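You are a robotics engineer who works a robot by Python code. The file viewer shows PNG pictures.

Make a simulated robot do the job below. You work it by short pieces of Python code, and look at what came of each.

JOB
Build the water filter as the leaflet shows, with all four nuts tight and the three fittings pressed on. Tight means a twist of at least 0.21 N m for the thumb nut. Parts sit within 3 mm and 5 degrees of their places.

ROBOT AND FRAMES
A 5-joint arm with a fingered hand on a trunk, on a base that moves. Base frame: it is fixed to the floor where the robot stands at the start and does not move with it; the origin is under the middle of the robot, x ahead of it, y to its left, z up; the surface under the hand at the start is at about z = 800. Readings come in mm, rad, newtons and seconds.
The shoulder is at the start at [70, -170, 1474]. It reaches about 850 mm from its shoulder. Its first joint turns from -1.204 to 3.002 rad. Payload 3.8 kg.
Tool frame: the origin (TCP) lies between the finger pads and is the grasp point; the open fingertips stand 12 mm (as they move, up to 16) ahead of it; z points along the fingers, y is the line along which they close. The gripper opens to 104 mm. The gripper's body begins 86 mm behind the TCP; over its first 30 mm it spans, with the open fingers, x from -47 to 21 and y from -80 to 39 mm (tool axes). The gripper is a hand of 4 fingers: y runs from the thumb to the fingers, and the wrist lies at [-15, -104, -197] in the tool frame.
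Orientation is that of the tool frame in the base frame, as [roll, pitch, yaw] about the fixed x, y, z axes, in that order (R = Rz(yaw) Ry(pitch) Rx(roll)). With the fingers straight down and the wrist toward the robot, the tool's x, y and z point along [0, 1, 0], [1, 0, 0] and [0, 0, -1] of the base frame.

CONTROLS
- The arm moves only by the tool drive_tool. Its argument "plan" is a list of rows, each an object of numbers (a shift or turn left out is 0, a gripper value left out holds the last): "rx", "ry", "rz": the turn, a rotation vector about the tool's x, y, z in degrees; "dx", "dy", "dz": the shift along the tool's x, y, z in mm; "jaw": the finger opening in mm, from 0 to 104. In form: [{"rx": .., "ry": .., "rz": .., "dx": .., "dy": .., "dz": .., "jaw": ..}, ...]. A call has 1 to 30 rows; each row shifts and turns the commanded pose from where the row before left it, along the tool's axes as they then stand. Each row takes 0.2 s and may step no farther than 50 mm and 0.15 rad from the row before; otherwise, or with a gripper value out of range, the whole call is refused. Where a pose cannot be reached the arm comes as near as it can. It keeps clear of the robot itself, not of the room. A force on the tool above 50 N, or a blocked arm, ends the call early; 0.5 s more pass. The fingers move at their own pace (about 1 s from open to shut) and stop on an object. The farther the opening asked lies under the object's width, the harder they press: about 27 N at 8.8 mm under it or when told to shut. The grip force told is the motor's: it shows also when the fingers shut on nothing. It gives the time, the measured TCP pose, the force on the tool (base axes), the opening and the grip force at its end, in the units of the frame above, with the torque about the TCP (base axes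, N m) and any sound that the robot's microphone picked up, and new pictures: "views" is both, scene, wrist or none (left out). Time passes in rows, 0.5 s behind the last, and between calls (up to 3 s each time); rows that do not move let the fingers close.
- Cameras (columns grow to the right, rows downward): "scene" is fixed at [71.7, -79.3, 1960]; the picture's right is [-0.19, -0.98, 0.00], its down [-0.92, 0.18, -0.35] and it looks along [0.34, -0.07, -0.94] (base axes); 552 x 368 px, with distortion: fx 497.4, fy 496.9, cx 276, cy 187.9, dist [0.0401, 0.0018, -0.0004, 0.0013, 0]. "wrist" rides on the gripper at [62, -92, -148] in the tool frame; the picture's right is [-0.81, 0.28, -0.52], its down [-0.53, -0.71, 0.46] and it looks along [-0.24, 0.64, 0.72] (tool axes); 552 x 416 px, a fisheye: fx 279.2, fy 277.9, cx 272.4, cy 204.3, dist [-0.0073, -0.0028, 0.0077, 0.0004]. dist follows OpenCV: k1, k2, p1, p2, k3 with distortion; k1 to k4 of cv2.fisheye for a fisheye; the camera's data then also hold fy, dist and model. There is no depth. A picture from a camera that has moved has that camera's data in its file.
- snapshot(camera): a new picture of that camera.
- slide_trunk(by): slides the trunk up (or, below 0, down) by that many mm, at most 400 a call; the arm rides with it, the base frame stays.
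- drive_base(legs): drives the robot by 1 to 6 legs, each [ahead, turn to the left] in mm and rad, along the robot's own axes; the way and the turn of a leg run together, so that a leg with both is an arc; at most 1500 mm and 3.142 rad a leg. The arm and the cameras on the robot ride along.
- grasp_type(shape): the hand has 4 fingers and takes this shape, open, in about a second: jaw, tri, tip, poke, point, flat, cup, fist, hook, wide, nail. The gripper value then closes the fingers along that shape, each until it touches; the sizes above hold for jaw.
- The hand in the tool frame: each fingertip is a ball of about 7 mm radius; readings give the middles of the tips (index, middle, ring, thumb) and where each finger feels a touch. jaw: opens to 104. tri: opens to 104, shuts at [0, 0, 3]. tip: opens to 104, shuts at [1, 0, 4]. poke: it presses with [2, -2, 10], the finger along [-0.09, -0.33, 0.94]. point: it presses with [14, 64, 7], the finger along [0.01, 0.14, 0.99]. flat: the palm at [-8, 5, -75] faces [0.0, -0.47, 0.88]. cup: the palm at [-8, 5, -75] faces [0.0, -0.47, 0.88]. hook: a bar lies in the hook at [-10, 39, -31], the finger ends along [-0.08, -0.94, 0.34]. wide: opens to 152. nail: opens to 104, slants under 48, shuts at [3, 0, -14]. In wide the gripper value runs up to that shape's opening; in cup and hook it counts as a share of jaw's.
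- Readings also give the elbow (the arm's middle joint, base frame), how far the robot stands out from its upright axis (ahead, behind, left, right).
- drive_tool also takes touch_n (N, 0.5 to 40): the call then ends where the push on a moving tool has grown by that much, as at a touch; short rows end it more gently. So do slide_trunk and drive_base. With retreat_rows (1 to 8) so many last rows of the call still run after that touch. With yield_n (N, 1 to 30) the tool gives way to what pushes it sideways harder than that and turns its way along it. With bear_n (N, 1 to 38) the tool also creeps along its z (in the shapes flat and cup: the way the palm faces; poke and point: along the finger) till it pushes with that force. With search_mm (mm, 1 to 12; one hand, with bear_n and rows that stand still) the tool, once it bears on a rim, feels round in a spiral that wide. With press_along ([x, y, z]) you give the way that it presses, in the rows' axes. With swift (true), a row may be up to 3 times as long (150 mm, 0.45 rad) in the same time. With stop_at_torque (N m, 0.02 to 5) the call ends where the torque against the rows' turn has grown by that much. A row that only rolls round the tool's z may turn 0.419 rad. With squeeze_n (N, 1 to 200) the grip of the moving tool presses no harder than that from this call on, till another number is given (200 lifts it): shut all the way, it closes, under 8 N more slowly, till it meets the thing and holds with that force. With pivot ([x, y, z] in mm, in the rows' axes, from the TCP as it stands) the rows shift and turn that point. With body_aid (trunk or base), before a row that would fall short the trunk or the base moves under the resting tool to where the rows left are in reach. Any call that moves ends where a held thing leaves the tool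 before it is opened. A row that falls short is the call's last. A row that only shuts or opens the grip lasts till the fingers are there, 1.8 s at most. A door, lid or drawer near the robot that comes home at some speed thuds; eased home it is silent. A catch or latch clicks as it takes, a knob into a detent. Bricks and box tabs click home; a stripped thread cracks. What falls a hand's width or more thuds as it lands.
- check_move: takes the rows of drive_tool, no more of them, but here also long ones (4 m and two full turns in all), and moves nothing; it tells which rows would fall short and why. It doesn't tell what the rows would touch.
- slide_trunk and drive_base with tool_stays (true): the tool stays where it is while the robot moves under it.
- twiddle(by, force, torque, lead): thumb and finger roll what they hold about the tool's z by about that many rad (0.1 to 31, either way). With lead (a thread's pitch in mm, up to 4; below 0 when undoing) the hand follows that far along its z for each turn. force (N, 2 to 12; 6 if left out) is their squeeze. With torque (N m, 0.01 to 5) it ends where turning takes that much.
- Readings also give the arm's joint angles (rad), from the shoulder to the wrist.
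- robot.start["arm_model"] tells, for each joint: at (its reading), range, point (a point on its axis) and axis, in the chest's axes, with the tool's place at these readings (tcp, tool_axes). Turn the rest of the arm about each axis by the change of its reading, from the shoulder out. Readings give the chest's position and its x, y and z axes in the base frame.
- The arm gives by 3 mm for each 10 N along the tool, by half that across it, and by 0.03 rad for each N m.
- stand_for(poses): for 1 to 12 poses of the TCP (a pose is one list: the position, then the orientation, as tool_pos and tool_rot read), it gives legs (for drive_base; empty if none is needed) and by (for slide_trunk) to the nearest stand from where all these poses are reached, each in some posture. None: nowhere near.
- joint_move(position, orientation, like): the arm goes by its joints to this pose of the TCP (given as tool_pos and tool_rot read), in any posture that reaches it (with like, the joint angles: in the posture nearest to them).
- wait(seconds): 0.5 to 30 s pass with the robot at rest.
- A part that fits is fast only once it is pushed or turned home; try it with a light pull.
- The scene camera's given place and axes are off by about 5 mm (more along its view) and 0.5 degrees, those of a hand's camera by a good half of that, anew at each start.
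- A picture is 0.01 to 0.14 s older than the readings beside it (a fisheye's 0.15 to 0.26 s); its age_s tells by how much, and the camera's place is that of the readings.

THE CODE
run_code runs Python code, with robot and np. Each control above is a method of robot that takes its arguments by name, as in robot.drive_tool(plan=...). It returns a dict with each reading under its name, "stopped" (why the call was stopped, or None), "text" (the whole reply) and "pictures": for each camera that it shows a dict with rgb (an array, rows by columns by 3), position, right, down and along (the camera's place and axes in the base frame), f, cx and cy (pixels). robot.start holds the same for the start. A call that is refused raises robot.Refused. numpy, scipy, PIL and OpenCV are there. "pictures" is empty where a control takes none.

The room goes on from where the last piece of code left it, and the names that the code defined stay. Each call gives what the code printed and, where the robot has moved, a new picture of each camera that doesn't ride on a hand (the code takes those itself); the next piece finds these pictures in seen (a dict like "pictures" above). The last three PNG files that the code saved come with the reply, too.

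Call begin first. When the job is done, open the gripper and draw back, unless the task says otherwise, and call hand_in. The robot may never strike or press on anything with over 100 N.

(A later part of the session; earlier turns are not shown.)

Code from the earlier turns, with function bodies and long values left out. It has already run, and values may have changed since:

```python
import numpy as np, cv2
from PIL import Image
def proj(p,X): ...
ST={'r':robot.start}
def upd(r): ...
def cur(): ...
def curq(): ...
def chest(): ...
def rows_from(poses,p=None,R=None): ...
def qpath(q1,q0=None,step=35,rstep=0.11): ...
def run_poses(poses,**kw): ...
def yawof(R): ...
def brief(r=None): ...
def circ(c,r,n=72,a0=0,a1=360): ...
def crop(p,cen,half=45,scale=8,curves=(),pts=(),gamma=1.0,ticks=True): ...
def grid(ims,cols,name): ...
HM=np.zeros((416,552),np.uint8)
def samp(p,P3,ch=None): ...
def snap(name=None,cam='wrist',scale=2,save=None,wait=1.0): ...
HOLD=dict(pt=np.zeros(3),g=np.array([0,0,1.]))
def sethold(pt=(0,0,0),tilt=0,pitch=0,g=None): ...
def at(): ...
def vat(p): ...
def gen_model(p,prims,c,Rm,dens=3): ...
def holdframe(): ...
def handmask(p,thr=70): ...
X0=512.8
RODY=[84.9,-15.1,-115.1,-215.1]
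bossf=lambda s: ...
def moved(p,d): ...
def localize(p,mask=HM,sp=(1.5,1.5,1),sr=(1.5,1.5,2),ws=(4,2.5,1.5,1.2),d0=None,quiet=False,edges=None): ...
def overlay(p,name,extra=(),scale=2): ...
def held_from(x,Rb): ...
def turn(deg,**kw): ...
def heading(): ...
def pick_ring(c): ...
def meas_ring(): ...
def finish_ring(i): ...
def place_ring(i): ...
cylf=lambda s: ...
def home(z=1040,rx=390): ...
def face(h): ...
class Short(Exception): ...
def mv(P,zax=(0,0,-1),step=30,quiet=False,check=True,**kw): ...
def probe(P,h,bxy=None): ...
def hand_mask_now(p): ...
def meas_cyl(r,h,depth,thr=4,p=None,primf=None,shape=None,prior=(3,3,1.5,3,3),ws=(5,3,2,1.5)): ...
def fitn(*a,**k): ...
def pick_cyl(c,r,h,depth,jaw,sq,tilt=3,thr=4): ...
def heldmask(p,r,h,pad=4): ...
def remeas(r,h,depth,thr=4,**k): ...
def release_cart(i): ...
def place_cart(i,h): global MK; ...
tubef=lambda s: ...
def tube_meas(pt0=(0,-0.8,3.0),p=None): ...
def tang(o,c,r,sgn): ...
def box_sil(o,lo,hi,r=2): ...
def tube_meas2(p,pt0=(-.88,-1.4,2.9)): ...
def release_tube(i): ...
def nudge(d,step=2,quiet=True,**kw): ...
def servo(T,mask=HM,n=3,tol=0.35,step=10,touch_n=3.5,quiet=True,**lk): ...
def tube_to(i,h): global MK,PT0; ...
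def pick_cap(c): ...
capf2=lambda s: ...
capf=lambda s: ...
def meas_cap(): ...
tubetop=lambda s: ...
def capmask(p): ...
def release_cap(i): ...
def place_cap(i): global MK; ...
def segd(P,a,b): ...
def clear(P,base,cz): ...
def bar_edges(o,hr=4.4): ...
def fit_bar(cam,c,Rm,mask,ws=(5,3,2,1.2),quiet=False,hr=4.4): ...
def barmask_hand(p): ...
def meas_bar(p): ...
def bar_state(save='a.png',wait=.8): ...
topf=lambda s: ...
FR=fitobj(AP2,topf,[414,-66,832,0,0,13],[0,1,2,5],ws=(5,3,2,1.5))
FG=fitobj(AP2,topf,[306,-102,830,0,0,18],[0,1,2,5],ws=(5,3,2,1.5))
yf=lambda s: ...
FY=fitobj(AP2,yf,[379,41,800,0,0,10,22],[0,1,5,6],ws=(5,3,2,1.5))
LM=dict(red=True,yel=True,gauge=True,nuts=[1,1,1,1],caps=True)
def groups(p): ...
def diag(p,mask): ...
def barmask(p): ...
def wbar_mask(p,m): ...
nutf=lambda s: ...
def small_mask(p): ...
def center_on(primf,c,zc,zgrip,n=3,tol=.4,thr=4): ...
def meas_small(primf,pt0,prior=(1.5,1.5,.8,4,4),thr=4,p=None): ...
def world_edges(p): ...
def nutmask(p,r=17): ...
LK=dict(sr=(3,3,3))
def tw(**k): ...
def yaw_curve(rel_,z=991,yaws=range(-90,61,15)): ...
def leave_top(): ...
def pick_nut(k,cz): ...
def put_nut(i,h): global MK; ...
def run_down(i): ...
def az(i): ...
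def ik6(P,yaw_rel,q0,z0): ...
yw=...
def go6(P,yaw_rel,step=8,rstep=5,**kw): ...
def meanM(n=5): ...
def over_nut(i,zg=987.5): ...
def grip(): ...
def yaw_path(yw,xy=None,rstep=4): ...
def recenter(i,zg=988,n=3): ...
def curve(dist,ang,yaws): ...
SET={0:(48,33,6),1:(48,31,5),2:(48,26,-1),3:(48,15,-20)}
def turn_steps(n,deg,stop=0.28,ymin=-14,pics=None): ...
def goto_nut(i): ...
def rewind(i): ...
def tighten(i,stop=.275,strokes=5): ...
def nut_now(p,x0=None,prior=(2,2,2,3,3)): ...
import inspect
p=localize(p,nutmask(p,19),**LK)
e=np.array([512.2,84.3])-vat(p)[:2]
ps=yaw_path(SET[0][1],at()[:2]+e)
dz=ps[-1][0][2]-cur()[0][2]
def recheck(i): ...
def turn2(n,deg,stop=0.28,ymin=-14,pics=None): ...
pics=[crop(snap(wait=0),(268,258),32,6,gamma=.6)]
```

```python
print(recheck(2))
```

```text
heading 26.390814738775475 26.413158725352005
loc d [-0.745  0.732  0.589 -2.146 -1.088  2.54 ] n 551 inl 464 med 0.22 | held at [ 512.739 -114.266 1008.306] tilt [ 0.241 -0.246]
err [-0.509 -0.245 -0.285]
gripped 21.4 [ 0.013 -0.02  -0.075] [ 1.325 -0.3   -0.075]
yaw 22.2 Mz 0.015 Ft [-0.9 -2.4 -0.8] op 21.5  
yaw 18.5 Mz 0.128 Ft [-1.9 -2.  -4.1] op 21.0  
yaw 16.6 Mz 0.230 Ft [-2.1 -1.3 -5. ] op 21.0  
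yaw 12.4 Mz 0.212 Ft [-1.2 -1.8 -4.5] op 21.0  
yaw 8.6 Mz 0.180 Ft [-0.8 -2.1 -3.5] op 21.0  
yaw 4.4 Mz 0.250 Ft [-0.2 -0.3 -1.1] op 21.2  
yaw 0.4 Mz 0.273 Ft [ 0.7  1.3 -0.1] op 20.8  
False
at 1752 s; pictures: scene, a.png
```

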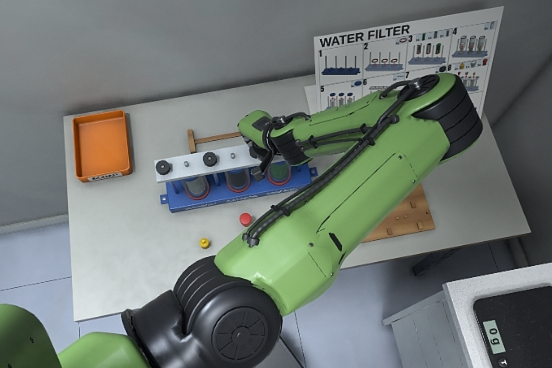

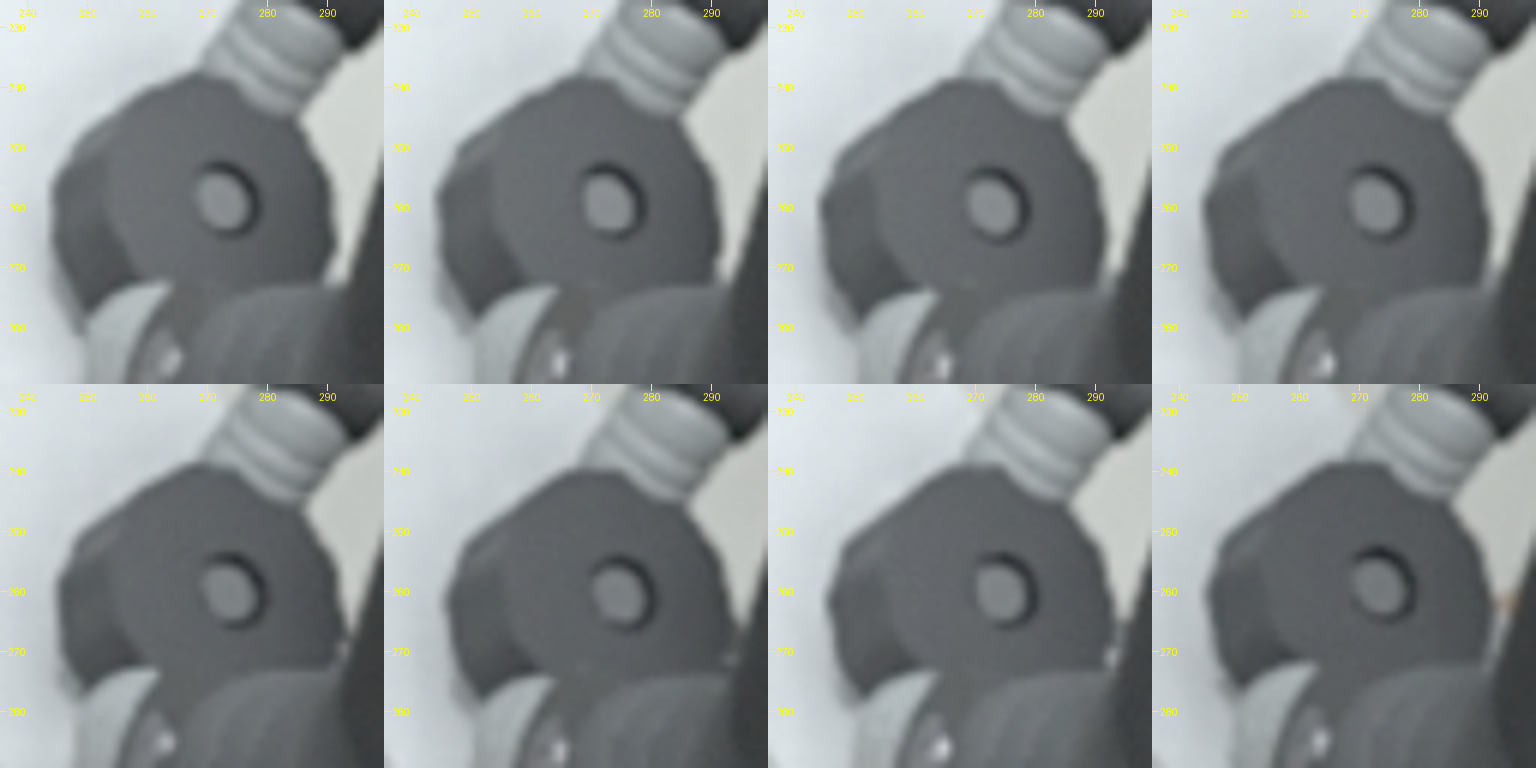

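```python
def stroke(i,n=7,stop=.285,dx=.3):
    im=rewind(i)
    upd(robot.drive_tool(plan=[dict(dx=dx),dict(dx=dx)]))
    grip()
    pics=[crop(snap(wait=0),(268,258),32,6,gamma=.6)]
    d=turn2(n,4,stop=stop,ymin=SET[i][2],pics=pics);grid(pics,4,'a.png');return d
print(stroke(2))
```

```text
err [ 0.986  0.31  -1.746]
err [-0.974 -0.731  0.204]
err [0.205 0.316 0.33 ]
gripped 20.2 [ 0.033 -0.025  0.055] [ 1.35   1.375 -0.125]
yaw 22.2 Mz 0.037 Ft [-3.3  0.  -0.6] op 20.7  
yaw 18.4 Mz 0.083 Ft [-3.7 -3.1 -5.1] op 20.7  
yaw 14.4 Mz 0.183 Ft [-5.5 -1.5 -4.3] op 20.7  
yaw 12.5 Mz 0.272 Ft [-6.8 -3.3 -5. ] op 20.7  
yaw 8.6 Mz 0.300 Ft [-7.8 -1.8 -5.8] op 20.9  
yaw 4.6 Mz 0.323 Ft [-7.5  0.1 -4.3] op 20.5  
True
at 1788 s; pictures: scene, a.png
```

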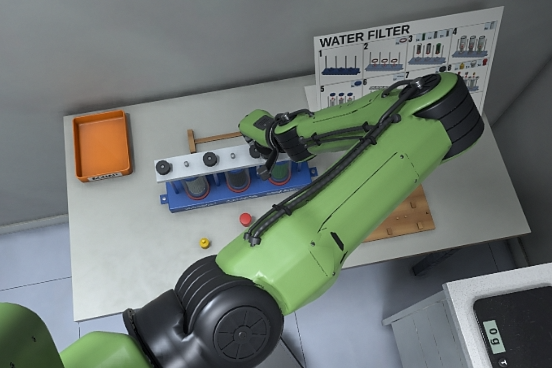

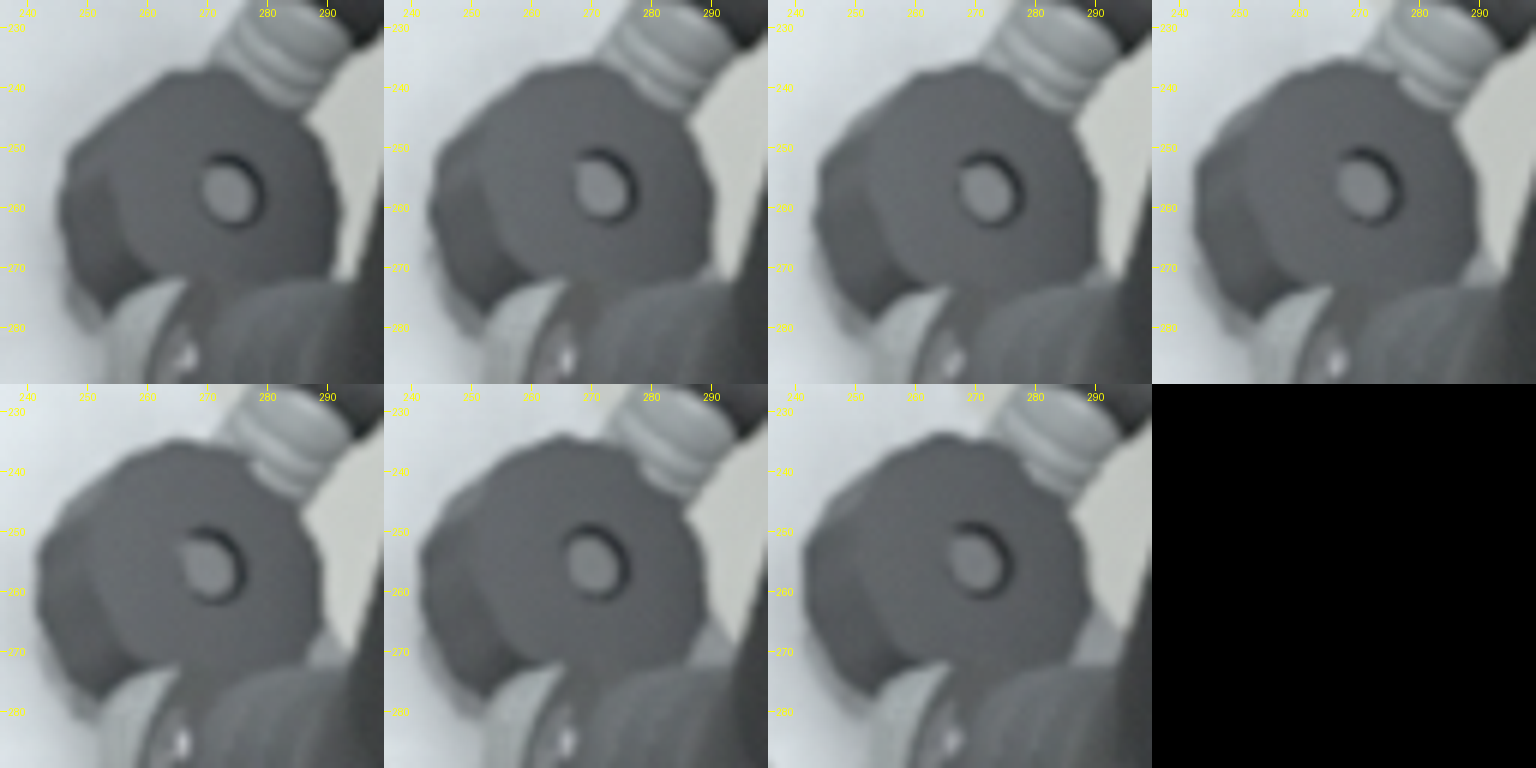

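```python
def recheck(i,n=9,stop=.285,dx=.3):
    im=goto_nut(i)
    upd(robot.drive_tool(plan=[dict(dx=dx),dict(dx=dx)]))
    grip()
    pics=[crop(snap(wait=0),(268,258),32,6,gamma=.6)]
    d=turn2(n,4,stop=stop,ymin=SET[i][2],pics=pics);grid(pics,5,'a.png');return d
print(recheck(3))
```

```text
heading 17.40392818219134 17.36434152250275
loc d [-1.261 -0.533  0.134  0.41  -1.073  0.374] n 597 inl 510 med 0.2 | held at [ 512.136 -214.717 1007.975] tilt [ 0.056 -0.176]
err [-0.522 -0.66  -1.064]
err [ 0.214 -0.536 -0.993]
gripped 19.7 [ 0.007 -0.048  0.   ] [ 0.575 -0.25  -0.3  ]
yaw 11.3 Mz 0.102 Ft [-0.8 -1.  -2. ] op 19.7  
yaw 7.6 Mz 0.292 Ft [-1.2 -1.7 -5.8] op 20.0  
yaw 3.8 Mz 0.353 Ft [-2.3 -2.4 -7. ] op 19.9  
True
at 1816 s; pictures: scene, a.png
```

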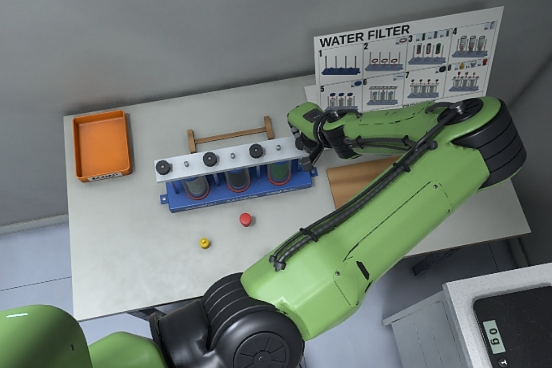

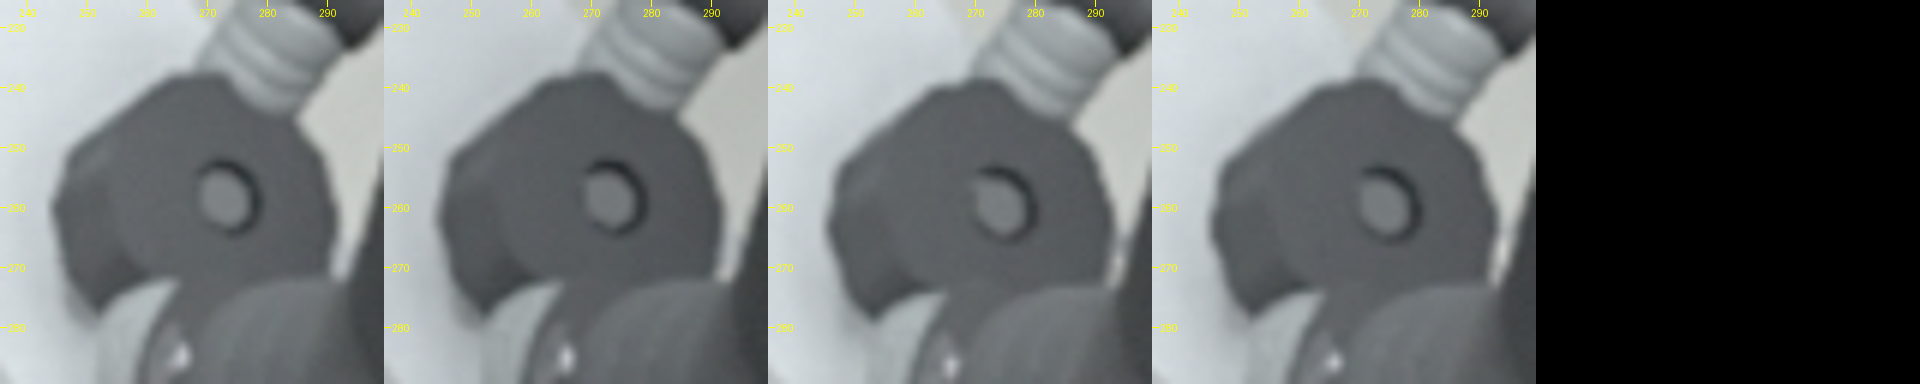

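```python
im=rewind(3)
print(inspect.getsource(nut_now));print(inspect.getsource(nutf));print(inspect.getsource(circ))
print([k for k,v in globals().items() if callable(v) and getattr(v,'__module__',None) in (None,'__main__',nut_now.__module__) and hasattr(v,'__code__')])
im.save('a.png')
```

```text
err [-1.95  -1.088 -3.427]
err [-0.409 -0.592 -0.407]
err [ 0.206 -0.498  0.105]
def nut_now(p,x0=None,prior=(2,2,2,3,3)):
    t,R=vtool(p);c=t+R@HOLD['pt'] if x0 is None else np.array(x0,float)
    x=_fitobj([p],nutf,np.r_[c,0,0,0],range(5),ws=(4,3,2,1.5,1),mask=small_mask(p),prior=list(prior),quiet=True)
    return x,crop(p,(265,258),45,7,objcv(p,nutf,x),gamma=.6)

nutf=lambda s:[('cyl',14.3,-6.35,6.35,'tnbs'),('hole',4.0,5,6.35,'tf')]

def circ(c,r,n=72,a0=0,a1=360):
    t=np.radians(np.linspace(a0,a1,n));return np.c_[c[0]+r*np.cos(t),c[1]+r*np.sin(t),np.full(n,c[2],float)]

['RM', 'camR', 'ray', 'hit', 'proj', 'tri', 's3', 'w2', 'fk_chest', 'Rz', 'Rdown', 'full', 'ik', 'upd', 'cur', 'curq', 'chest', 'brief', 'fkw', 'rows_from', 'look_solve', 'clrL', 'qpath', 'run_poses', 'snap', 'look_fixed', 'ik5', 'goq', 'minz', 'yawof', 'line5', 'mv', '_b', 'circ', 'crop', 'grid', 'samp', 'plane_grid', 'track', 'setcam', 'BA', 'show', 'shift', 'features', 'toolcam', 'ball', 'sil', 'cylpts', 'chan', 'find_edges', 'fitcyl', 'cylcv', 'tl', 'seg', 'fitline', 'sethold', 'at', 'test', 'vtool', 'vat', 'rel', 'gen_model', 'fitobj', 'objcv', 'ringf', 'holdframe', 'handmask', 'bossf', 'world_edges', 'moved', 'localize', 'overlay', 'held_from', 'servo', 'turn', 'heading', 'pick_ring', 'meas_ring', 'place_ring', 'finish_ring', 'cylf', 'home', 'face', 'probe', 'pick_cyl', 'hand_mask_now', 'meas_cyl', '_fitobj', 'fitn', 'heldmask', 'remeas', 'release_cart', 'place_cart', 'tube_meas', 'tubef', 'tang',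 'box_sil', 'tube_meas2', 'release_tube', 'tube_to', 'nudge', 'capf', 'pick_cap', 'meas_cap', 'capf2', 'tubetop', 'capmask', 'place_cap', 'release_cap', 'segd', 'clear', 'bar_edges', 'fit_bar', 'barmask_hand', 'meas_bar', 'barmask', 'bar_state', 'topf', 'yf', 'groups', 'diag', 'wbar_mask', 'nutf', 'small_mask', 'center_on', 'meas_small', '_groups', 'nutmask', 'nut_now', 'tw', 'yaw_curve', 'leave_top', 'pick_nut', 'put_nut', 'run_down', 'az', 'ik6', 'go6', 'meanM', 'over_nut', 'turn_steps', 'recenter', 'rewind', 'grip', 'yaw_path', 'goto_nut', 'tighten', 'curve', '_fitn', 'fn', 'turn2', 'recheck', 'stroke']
at 1823 s; pictures: scene, a.png
```

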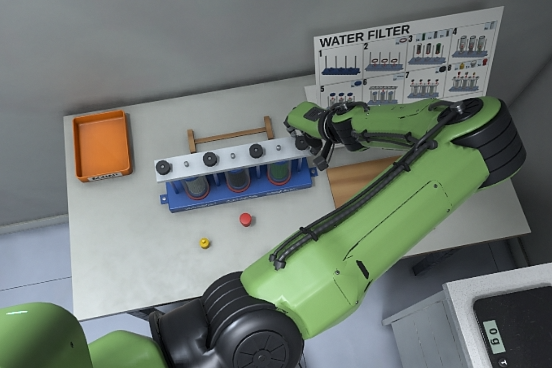

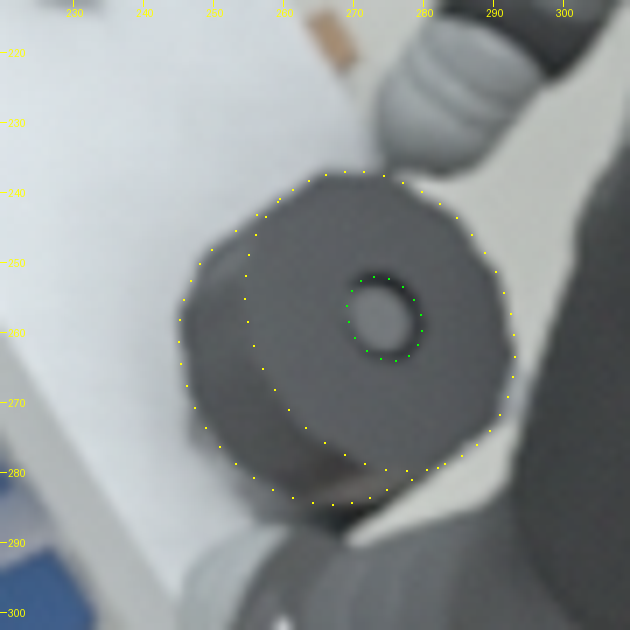

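```python
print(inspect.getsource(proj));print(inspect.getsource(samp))
from scipy.ndimage import map_coordinates
import matplotlib
matplotlib.use('Agg');import matplotlib.pyplot as plt
def rim(i,nshots=3):
    out=[]
    for k in range(nshots):
        p=snap(wait=.7 if k==0 else 0);p=localize(p,nutmask(p,19),quiet=True,**LK);x,im=nut_now(p,(X0,RODY[i],986.8),prior=(1,1,1,1,1))
        g=p['rgb'].astype(float).mean(2)
        yw=yawof(cur()[1]);th=np.arange(0,360,1.5);rs=np.arange(12,17,.1)
        res=[]
        for z in (x[2]+6.35,x[2]-6.35):
            P=np.stack([x[0]+np.outer(np.cos(np.radians(th)),rs),x[1]+np.outer(np.sin(np.radians(th)),rs),np.full((len(th),len(rs)),z)],-1)
            uv=proj(p,P.reshape(-1,3)).reshape(len(th),len(rs),2)
            I=map_coordinates(g,[uv[...,1],uv[...,0]],order=3)
            lo=I[:,:6].mean(1);hi=I[:,-6:].mean(1)
            fr=np.clip((I-lo[:,None])/(hi-lo+1e-6)[:,None],0,1)
            r=rs[0]+(1-fr).sum(1)*.1
            r[(hi-lo)<50]=np.nan;res.append(r)
        out.append(res)
    return th,np.nanmean(out,0),yw
th,rr,yw=rim(3)
plt.figure(figsize=(12,4));plt.plot(th,rr[0],'.-');plt.plot(th,rr[1],'.-');plt.grid();plt.ylim(13,16);plt.savefig('a.png');plt.close();print(yw)
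```

```text
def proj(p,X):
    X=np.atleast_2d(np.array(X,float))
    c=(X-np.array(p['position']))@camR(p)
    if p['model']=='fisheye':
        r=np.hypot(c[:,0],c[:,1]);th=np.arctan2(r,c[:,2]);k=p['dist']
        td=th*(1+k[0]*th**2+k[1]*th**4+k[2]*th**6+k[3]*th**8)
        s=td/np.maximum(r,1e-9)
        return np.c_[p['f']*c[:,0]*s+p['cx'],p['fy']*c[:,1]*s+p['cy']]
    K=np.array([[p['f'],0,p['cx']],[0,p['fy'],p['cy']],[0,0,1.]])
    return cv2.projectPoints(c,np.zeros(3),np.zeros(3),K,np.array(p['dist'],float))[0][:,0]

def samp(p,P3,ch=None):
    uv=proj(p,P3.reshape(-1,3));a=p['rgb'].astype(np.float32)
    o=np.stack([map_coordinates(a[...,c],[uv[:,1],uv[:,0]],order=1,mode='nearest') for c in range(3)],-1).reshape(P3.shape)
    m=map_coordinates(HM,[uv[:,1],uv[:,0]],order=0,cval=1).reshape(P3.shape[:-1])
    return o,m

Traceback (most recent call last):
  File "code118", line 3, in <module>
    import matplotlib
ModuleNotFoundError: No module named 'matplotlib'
at 1823 s; pictures: none, as the robot has not moved
```

```python
def rim(i,nshots=3):
    out=[]
    for k in range(nshots):
        p=snap(wait=.7 if k==0 else 0);p=localize(p,nutmask(p,19),quiet=True,**LK);x,im=nut_now(p,(X0,RODY[i],986.8),prior=(1,1,1,1,1))
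        g=p['rgb'].astype(float).mean(2)
        yw=yawof(cur()[1]);th=np.arange(0,360,1.5);rs=np.arange(12,17,.1)
        res=[]
        for z in (x[2]+6.35,x[2]-6.35):
            P=np.stack([x[0]+np.outer(np.cos(np.radians(th)),rs),x[1]+np.outer(np.sin(np.radians(th)),rs),np.full((len(th),len(rs)),z)],-1)
            uv=proj(p,P.reshape(-1,3)).reshape(len(th),len(rs),2)
            I=map_coordinates(g,[uv[...,1],uv[...,0]],order=3)
            lo=I[:,:6].mean(1);hi=I[:,-6:].mean(1)
            fr=np.clip((I-lo[:,None])/(hi-lo+1e-6)[:,None],0,1)
            r=rs[0]+(1-fr).sum(1)*.1
            r[(hi-lo)<50]=np.nan;res.append(r)
        out.append(res)
    return th,np.mean(out,0),yw
def plot(curves,name='a.png',yl=(13,16)):
    im=np.full((400,1440,3),255,np.uint8)
    for a in range(0,360,30):
        cv2.line(im,(a*4,0),(a*4,400),(200,200,200),1);cv2.putText(im,str(a),(a*4+2,12),0,.4,(0,0,0))
    cols=[(255,0,0),(0,0,255),(0,160,0),(200,120,0),(150,0,150),(0,150,150)]
    for k,(t,r) in enumerate(curves):
        for a,b in zip(t,r):
            if np.isfinite(b):cv2.circle(im,(int(a*4),int(400-(b-yl[0])/(yl[1]-yl[0])*400)),2,cols[k%6],-1)
    Image.fromarray(im).save(name)
th,rr,yw=rim(3);plot([(th,rr[0]),(th,rr[1])]);print(yw)
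```

```text
32.385363879575756
at 1824 s; pictures: scene, a.png
```

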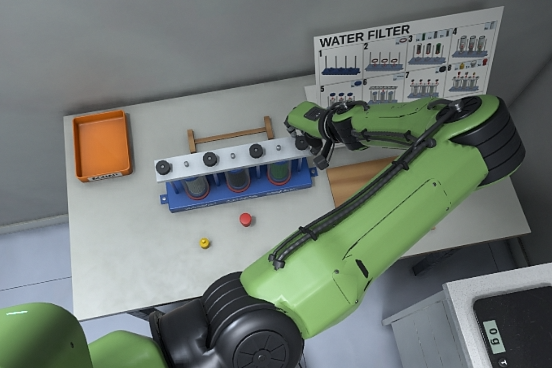

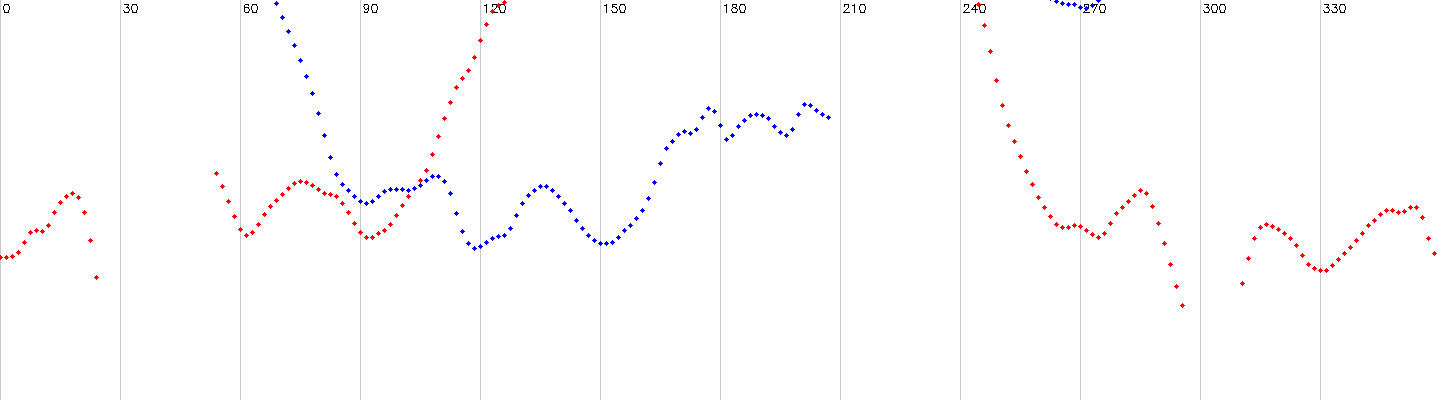

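```python
from scipy.ndimage import gaussian_filter1d
def phase(i,nshots=2):
    th,rr,yw=rim(i,nshots);a=(th-yw+180)%360-180;S=0;N=0
    for r,rngs in ((rr[0],[(-128,-12),(25,72)]),(rr[1],[(55,128)])):
        for lo,hi in rngs:
            m=(a>=lo)&(a<=hi)&np.isfinite(r)&(np.abs(np.nan_to_num(r)-14.3)<.75)
            if m.sum()<20:continue
            t=a[m];A=np.c_[np.ones(m.sum()),t/60,np.cos(np.radians(12*(t+yw))),np.sin(np.radians(12*(t+yw)))]
            c=np.linalg.lstsq(A,r[m],rcond=None)[0];S+=m.sum()*(c[2]+1j*c[3]);N+=m.sum()
    return round(np.degrees(np.angle(S))/12%30,1),round(abs(S)/max(N,1),2)
def proof(i,n=7,stop=.28,deg=3,dx=.3,ymin=None):
    print('open phase',phase(i))
    upd(robot.drive_tool(plan=[dict(dx=dx),dict(dx=dx)]))
    grip();print('phase',phase(i))
    F=np.zeros(3)
    for k in range(n):
        if yawof(cur()[1])-heading()-deg<SET[i][2]-1:break
        Ft=cur()[1].T@np.r_[F[:2],0];d=np.clip(0.09*Ft[1],-.6,.6)/2
        r=upd(robot.drive_tool(plan=[dict(rz=deg/2,dy=float(d))]*2,pivot=[float(HOLD['pt'][0]),float(HOLD['pt'][1]),0.],stop_at_torque=0.3))
        M,F=meanM(6);print('yaw %.1f'%(yawof(cur()[1])-heading()),'Mz %.3f'%M[2],'Ft',(cur()[1].T@F).round(1),'op',ST['r']['opening'],'phase',phase(i),r['stopped'] or '',[l for l in r['text'].split('\n') if 'sound' in l.lower() or 'crack' in l or 'heard' in l] or '')
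        if M[2]>=stop or r['stopped']:break
    rewind(i);print('open phase after',phase(i))
proof(3,stop=.26)
```

```text
open phase (np.float64(16.1), np.float64(0.19))
gripped 20.3 [ 0.018 -0.015  0.015] [ 1.175  0.025 -0.3  ]
phase (np.float64(16.2), np.float64(0.16))
yaw 12.1 Mz 0.033 Ft [ 0.3  0.  -1.4] op 20.3 phase (np.float64(17.1), np.float64(0.17))  
yaw 9.3 Mz 0.160 Ft [-2.4  0.2 -3. ] op 20.1 phase (np.float64(16.9), np.float64(0.15))  
yaw 6.6 Mz 0.290 Ft [-1.8 -0.4 -5. ] op 19.6 phase (np.float64(17.1), np.float64(0.17))  
err [-0.868 -1.101 -2.75 ]
err [-0.082 -0.291  0.029]
open phase after (np.float64(16.2), np.float64(0.19))
at 1850 s; pictures: scene
```

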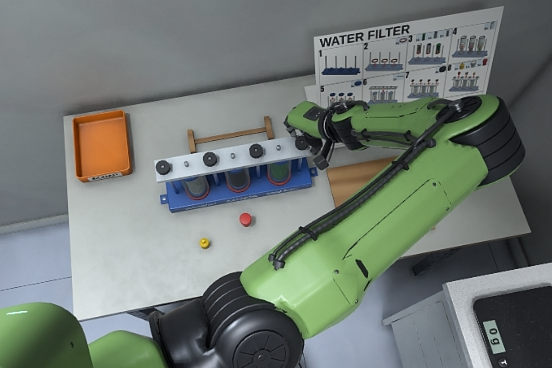

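```python
for i in (2,1):
    print('--- nut',i);goto_nut(i);proof(i,n=8,stop=.26)
```

```text
--- nut 2
heading 26.31394655551188 26.2564396975513
loc d [-1.844 -0.04  -0.169 -2.777 -0.328  1.126] n 556 inl 474 med 0.21 | held at [ 512.108 -115.081 1006.935] tilt [ 0.287 -0.259]
err [-0.317  0.339  0.068]
open phase (np.float64(11.1), np.float64(0.24))
gripped 20.5 [ 0.025 -0.038  0.02 ] [0.575 0.65  0.025]
phase (np.float64(10.1), np.float64(0.15))
yaw 23.3 Mz 0.092 Ft [-0.7 -0.1 -1.6] op 19.5 phase (np.float64(11.0), np.float64(0.15))  
yaw 20.3 Mz 0.230 Ft [-0.6 -1.4 -4. ] op 19.7 phase (np.float64(11.6), np.float64(0.14))  
yaw 17.7 Mz 0.353 Ft [-0.  -1.3 -3.3] op 19.7 phase (np.float64(11.3), np.float64(0.21))  
err [-1.116 -0.607 -2.302]
err [ 0.065 -0.474 -0.394]
open phase after (np.float64(10.5), np.float64(0.2))
--- nut 1
heading 36.56278906655415 36.638488443577245
loc d [-2.825 -0.786  0.088  0.5   -1.259  0.781] n 428 inl 379 med 0.19 | held at [ 509.799  -16.578 1007.324] tilt [ 0.018 -0.107]
err [-0.048 -0.186  0.122]
open phase (np.float64(3.0), np.float64(0.22))
gripped 20.9 [ 0.018 -0.022 -0.005] [1.55  0.3   0.075]
phase (np.float64(3.1), np.float64(0.23))
yaw 28.1 Mz 0.010 Ft [-3.4 -2.4 -3.8] op 20.3 phase (np.float64(3.2), np.float64(0.27))  
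yaw 25.0 Mz 0.060 Ft [-4.4 -3.  -6. ] op 20.7 phase (np.float64(2.6), np.float64(0.23))  
yaw 22.6 Mz 0.205 Ft [-5.5 -3.1 -6.8] op 20.9 phase (np.float64(1.0), np.float64(0.26))  
yaw 20.9 Mz 0.258 Ft [-7.1 -2.7 -6.2] op 20.9 phase (np.float64(0.6), np.float64(0.27))  
yaw 18.1 Mz 0.308 Ft [-7.7 -3.9 -6.1] op 20.1 phase (np.float64(29.7), np.float64(0.16))  
err [-2.226 -0.566 -3.96 ]
err [-0.114 -0.144 -0.09 ]
open phase after (np.float64(2.7), np.float64(0.24))
at 1931 s; pictures: scene
```

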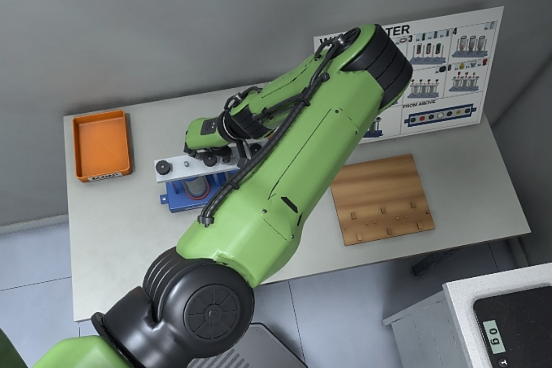

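```python
goto_nut(0);proof(0,n=8,stop=.26)
```

```text
heading 47.545164155891015 47.597381590497186
loc d [-2.046  0.043 -0.618 -0.63  -3.536  0.008] n 258 inl 237 med 0.16 | held at [ 510.246   84.278 1006.416] tilt [0.092 0.064]
err [-0.736  0.493 -0.809]
err [-0.154 -0.429  0.566]
open phase (np.float64(24.7), np.float64(0.27))
gripped 21.7 [ 0.03  -0.003 -0.017] [2.825 0.075 0.375]
phase (np.float64(24.2), np.float64(0.2))
yaw 30.2 Mz 0.075 Ft [-2.7 -2.5 -2.2] op 21.0 phase (np.float64(19.8), np.float64(0.21))  
yaw 27.6 Mz 0.103 Ft [-2.2 -2.2 -4.4] op 21.0 phase (np.float64(19.3), np.float64(0.17))  
yaw 24.6 Mz 0.173 Ft [-1.8 -1.  -3.1] op 21.3 phase (np.float64(17.5), np.float64(0.16))  
yaw 22.9 Mz 0.227 Ft [-1.3 -1.2 -3.4] op 21.2 phase (np.float64(24.5), np.float64(0.18))  
yaw 20.3 Mz 0.255 Ft [-0.6 -0.5 -2.6] op 21.2 phase (np.float64(25.8), np.float64(0.13))  
yaw 17.1 Mz 0.283 Ft [ 2.2 -1.6 -1.3] op 20.8 phase (np.float64(21.5), np.float64(0.12))  
err [ 0.019 -1.355 -1.949]
err [-0.059 -0.139 -0.234]
open phase after (np.float64(22.6), np.float64(0.21))
at 1980 s; pictures: scene
```

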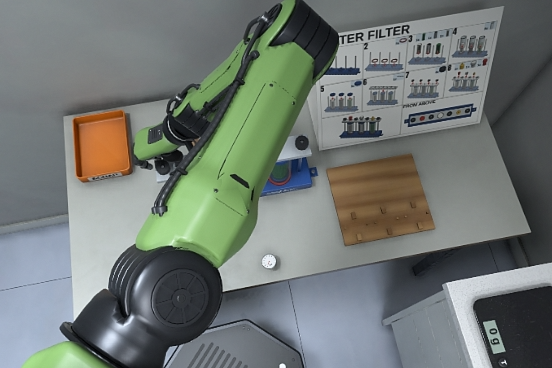

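```python
upd(robot.slide_trunk(by=float(1486-chest()[0][2])))
print(at(),curq())
upd(robot.drive_base(legs=[[0,float(np.radians(62-heading()))]]))
print(at(),heading())
print(LM,LK)
```

```text
[ 513.954   85.395 1042.8  ] [-0.972  1.66   1.876  0.03   1.194]
[ 499.517  213.678 1042.8  ] 62.06400756022138
{'red': True, 'yel': True, 'gauge': True, 'nuts': [0, 0, 0, 0], 'caps': True, 'rodtop': [0, 0, 0, 0], 'barw': True} {'sr': (3, 3, 3)}
at 1983 s; pictures: scene
```

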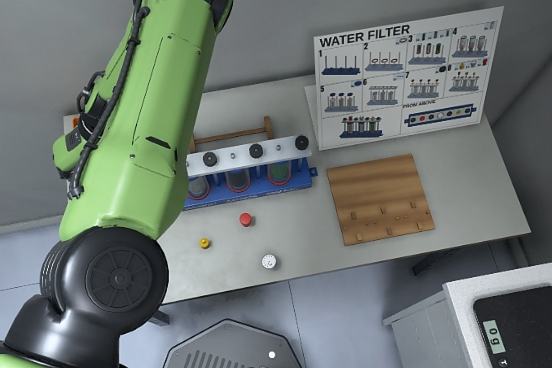

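```python
qt=np.array([-0.23,0.035,2.3,-1.43,0.055])
ps=qpath(qt)
for p_,R_ in ps:print(p_.round(),(R_[:,2]).round(2))
print(robot.check_move(plan=rows_from(ps)[:30])['text'][:400])
```

```text
[ 508.  216. 1044.] [ 0.06  0.05 -1.  ]
[ 514.  218. 1041.] [ 0.13  0.09 -0.99]
[ 516.  220. 1037.] [ 0.19  0.11 -0.98]
[ 515.  224. 1033.] [ 0.25  0.11 -0.96]
[ 507.  231. 1028.] [ 0.29  0.09 -0.95]
[ 488.  244. 1023.] [ 0.3   0.06 -0.95]
[ 460.  263. 1021.] [ 0.27  0.02 -0.96]
[ 431.  283. 1023.] [ 0.22  0.   -0.98]
[ 404.  302. 1028.] [ 0.16 -0.01 -0.99]
[ 377.  321. 1037.] [ 0.1  -0.01 -0.99]
[ 350.  339. 1048.] [ 0.05 -0.01 -1.  ]
[ 329.  354. 1059.] [-0. -0. -1.]
every row is in reach
fingertips at the last pose, as now bent (base frame): [[342.0, 378.0, 1054.0], [333.0, 347.0, 1106.0], [346.0, 336.0, 1114.0], [314.0, 329.0, 1056.0]]
at 1983 s; pictures: scene
```

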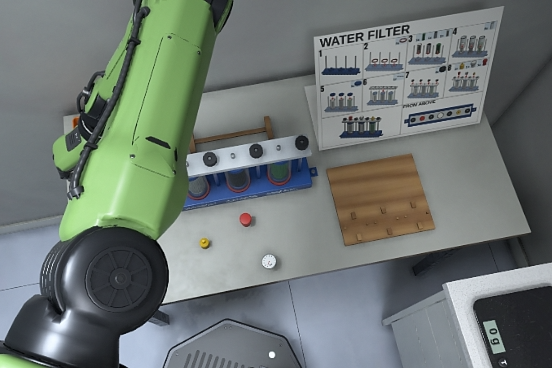

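```python
r=run_poses(ps);brief();print(curq())
sethold((0.5,0,3.7))
upd(robot.slide_trunk(by=float(1473-chest()[0][2])))
mv(home(1045));face(14)
p=localize(snap('w.png'),HM,**LK)
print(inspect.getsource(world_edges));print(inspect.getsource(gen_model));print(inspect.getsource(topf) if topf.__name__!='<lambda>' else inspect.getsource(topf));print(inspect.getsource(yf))
```

```text
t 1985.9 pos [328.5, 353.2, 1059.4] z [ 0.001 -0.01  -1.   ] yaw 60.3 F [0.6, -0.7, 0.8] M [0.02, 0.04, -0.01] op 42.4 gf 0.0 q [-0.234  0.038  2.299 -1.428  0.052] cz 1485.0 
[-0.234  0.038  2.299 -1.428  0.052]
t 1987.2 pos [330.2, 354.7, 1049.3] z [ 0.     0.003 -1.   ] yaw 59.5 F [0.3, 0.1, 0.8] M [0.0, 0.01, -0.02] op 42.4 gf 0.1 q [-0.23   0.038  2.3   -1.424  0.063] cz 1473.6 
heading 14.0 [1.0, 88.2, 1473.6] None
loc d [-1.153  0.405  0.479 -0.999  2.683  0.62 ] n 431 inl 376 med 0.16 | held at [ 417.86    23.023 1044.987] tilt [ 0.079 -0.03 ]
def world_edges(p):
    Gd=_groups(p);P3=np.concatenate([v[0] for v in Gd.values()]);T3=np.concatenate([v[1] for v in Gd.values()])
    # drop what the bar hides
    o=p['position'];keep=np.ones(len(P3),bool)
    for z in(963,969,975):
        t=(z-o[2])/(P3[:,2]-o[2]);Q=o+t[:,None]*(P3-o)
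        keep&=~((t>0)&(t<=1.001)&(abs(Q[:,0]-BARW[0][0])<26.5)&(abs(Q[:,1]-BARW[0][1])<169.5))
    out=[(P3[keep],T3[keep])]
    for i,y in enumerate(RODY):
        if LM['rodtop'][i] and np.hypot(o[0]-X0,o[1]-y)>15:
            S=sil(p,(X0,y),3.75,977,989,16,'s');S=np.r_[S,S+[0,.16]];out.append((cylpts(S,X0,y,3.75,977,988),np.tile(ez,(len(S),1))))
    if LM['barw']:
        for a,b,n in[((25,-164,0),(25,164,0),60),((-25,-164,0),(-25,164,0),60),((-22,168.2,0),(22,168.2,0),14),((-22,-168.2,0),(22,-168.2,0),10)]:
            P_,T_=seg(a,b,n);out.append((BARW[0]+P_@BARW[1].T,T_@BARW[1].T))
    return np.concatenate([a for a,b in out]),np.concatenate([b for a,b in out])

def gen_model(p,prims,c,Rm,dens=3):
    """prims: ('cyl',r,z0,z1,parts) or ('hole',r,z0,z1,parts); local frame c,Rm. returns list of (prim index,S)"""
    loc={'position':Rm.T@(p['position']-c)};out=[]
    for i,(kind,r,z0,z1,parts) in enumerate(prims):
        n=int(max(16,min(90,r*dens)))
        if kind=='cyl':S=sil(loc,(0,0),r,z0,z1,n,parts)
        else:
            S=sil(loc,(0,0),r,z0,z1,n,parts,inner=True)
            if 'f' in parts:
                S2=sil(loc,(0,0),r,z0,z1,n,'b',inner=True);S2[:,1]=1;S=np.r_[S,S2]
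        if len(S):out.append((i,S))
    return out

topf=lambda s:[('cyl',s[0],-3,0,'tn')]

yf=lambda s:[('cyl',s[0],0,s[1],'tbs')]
at 1991 s; pictures: scene
```

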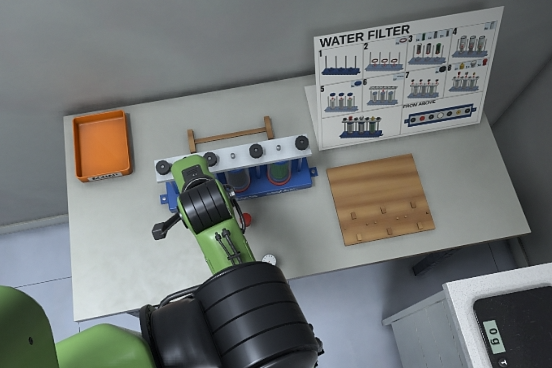

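```python
s=snap(cam='scene') if 'cam' in inspect.signature(snap).parameters else seen['scene']
acc=np.mean([robot.snapshot(camera='scene')['pictures']['scene']['rgb'].astype(float) for k in range(6)],0)
Image.fromarray(acc[60:150,390:500].astype(np.uint8)).resize((1100,900),Image.LANCZOS).save('a.png')
Image.fromarray(p['rgb']).resize((1104,832),Image.LANCZOS).save('b.png')
```

```text
at 1992 s; pictures: scene, a.png, b.png
```

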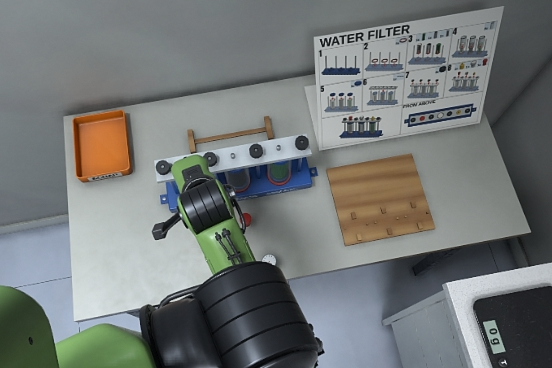

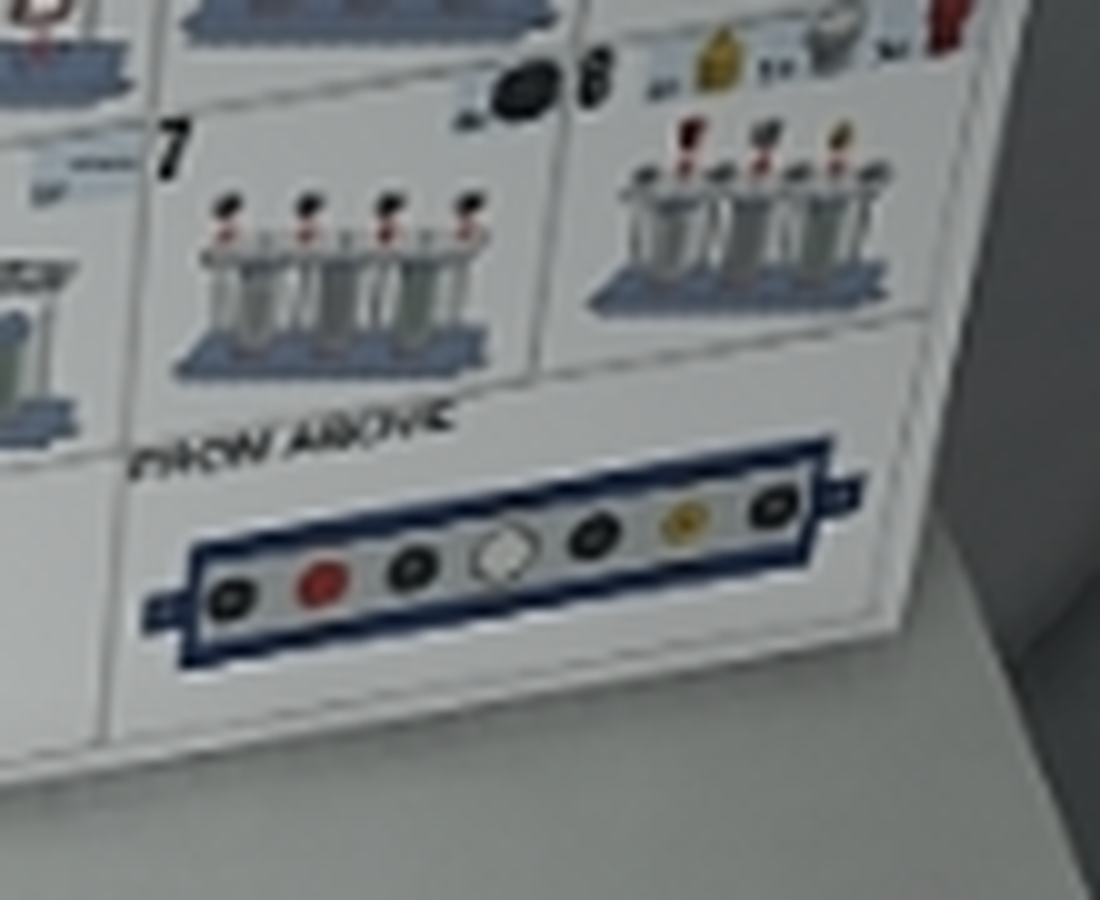

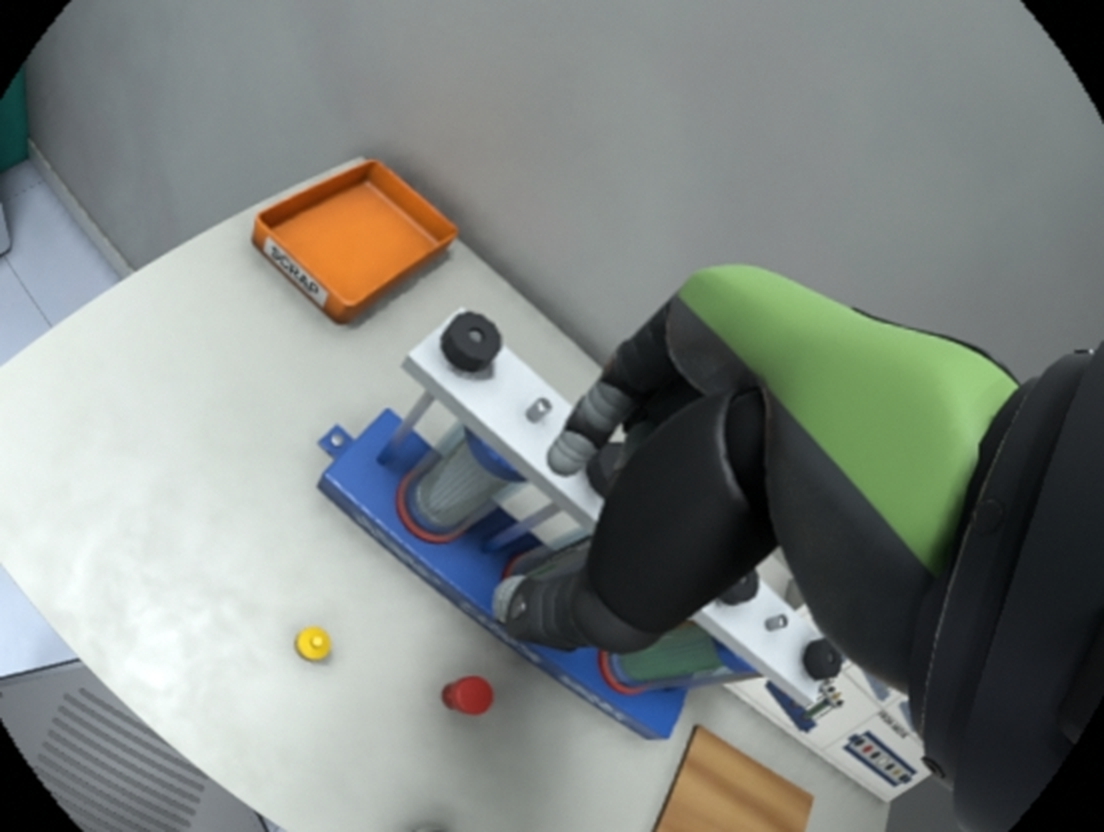

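```python
face(0)
print(FR,FG,FY)
for P,h in [((416,-65.5,829),0),((305,-102,824),0),((305,-102,824),4),((380.5,39.7,812),18),((380.5,39.7,812),22)]:
    probe(P,h)
mv((385,-70,960));p1=localize(snap(),HM,**LK)
mv((385,-70,900));p2=localize(snap(),HM,**LK)
grid([crop(q,(415.9,-65.5,817),40,8,gamma=.8) for q in (p1,p2)],2,'a.png')
Image.fromarray(p2['rgb']).resize((1104,832),Image.LANCZOS).save('b.png')
```

```text
heading -0.1 [0.6, 88.2, 1474.1] None
[415.888 -65.537 834.673   0.      0.     13.384] [ 305.12  -101.853  830.711    0.       0.      16.104] [380.476  39.746 800.      0.      0.     10.71   21.025]
(416, -65.5, 829) 0 [ 415. -154.] [-0.158 -0.     1.459 -0.655 -0.   ] every row is in reach
(305, -102, 824) 0 [ 304. -190.] [-0.458  0.085  1.649 -0.547  0.128] every row is in reach
(305, -102, 824) 4 [ 290. -211.] [-0.495  0.137  1.66  -0.525  0.202] every row is in reach
(380.5, 39.7, 812) 18 [ 346. -164.] [-0.329  0.02   1.529 -0.554  0.032] every row is in reach
(380.5, 39.7, 812) 22 [ 334. -187.] [-0.363  0.071  1.548 -0.541  0.111] every row is in reach
t 1994.2 pos [383.4, -69.7, 963.7] z [ 0.002 -0.    -1.   ] yaw -0.7 F [-0.2, 0.2, 0.0] M [-0.06, 0.02, -0.01] op 42.4 gf 0.0 q [-0.312  0.012  2.059 -1.101  0.017] cz 1474.1 
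loc d [ 2.345  0.11   0.909 -0.977  5.68  -1.941] n 447 inl 396 med 0.15 | held at [382.507 -69.886 961.412] tilt [-0.302 -0.047]
t 1996.3 pos [384.0, -71.2, 903.6] z [ 0.002 -0.    -1.   ] yaw -0.7 F [-0.3, -0.3, -0.1] M [0.0, -0.01, -0.01] op 42.4 gf 0.2 q [-0.302  0.01   1.838 -0.89   0.017] cz 1474.1 
loc d [-0.14  -0.139  1.339 -1.167  4.692 -1.842] n 440 inl 388 med 0.15 | held at [383.455 -70.213 901.102] tilt [-0.319 -0.032]
at 1997 s; pictures: scene, a.png, b.png
```

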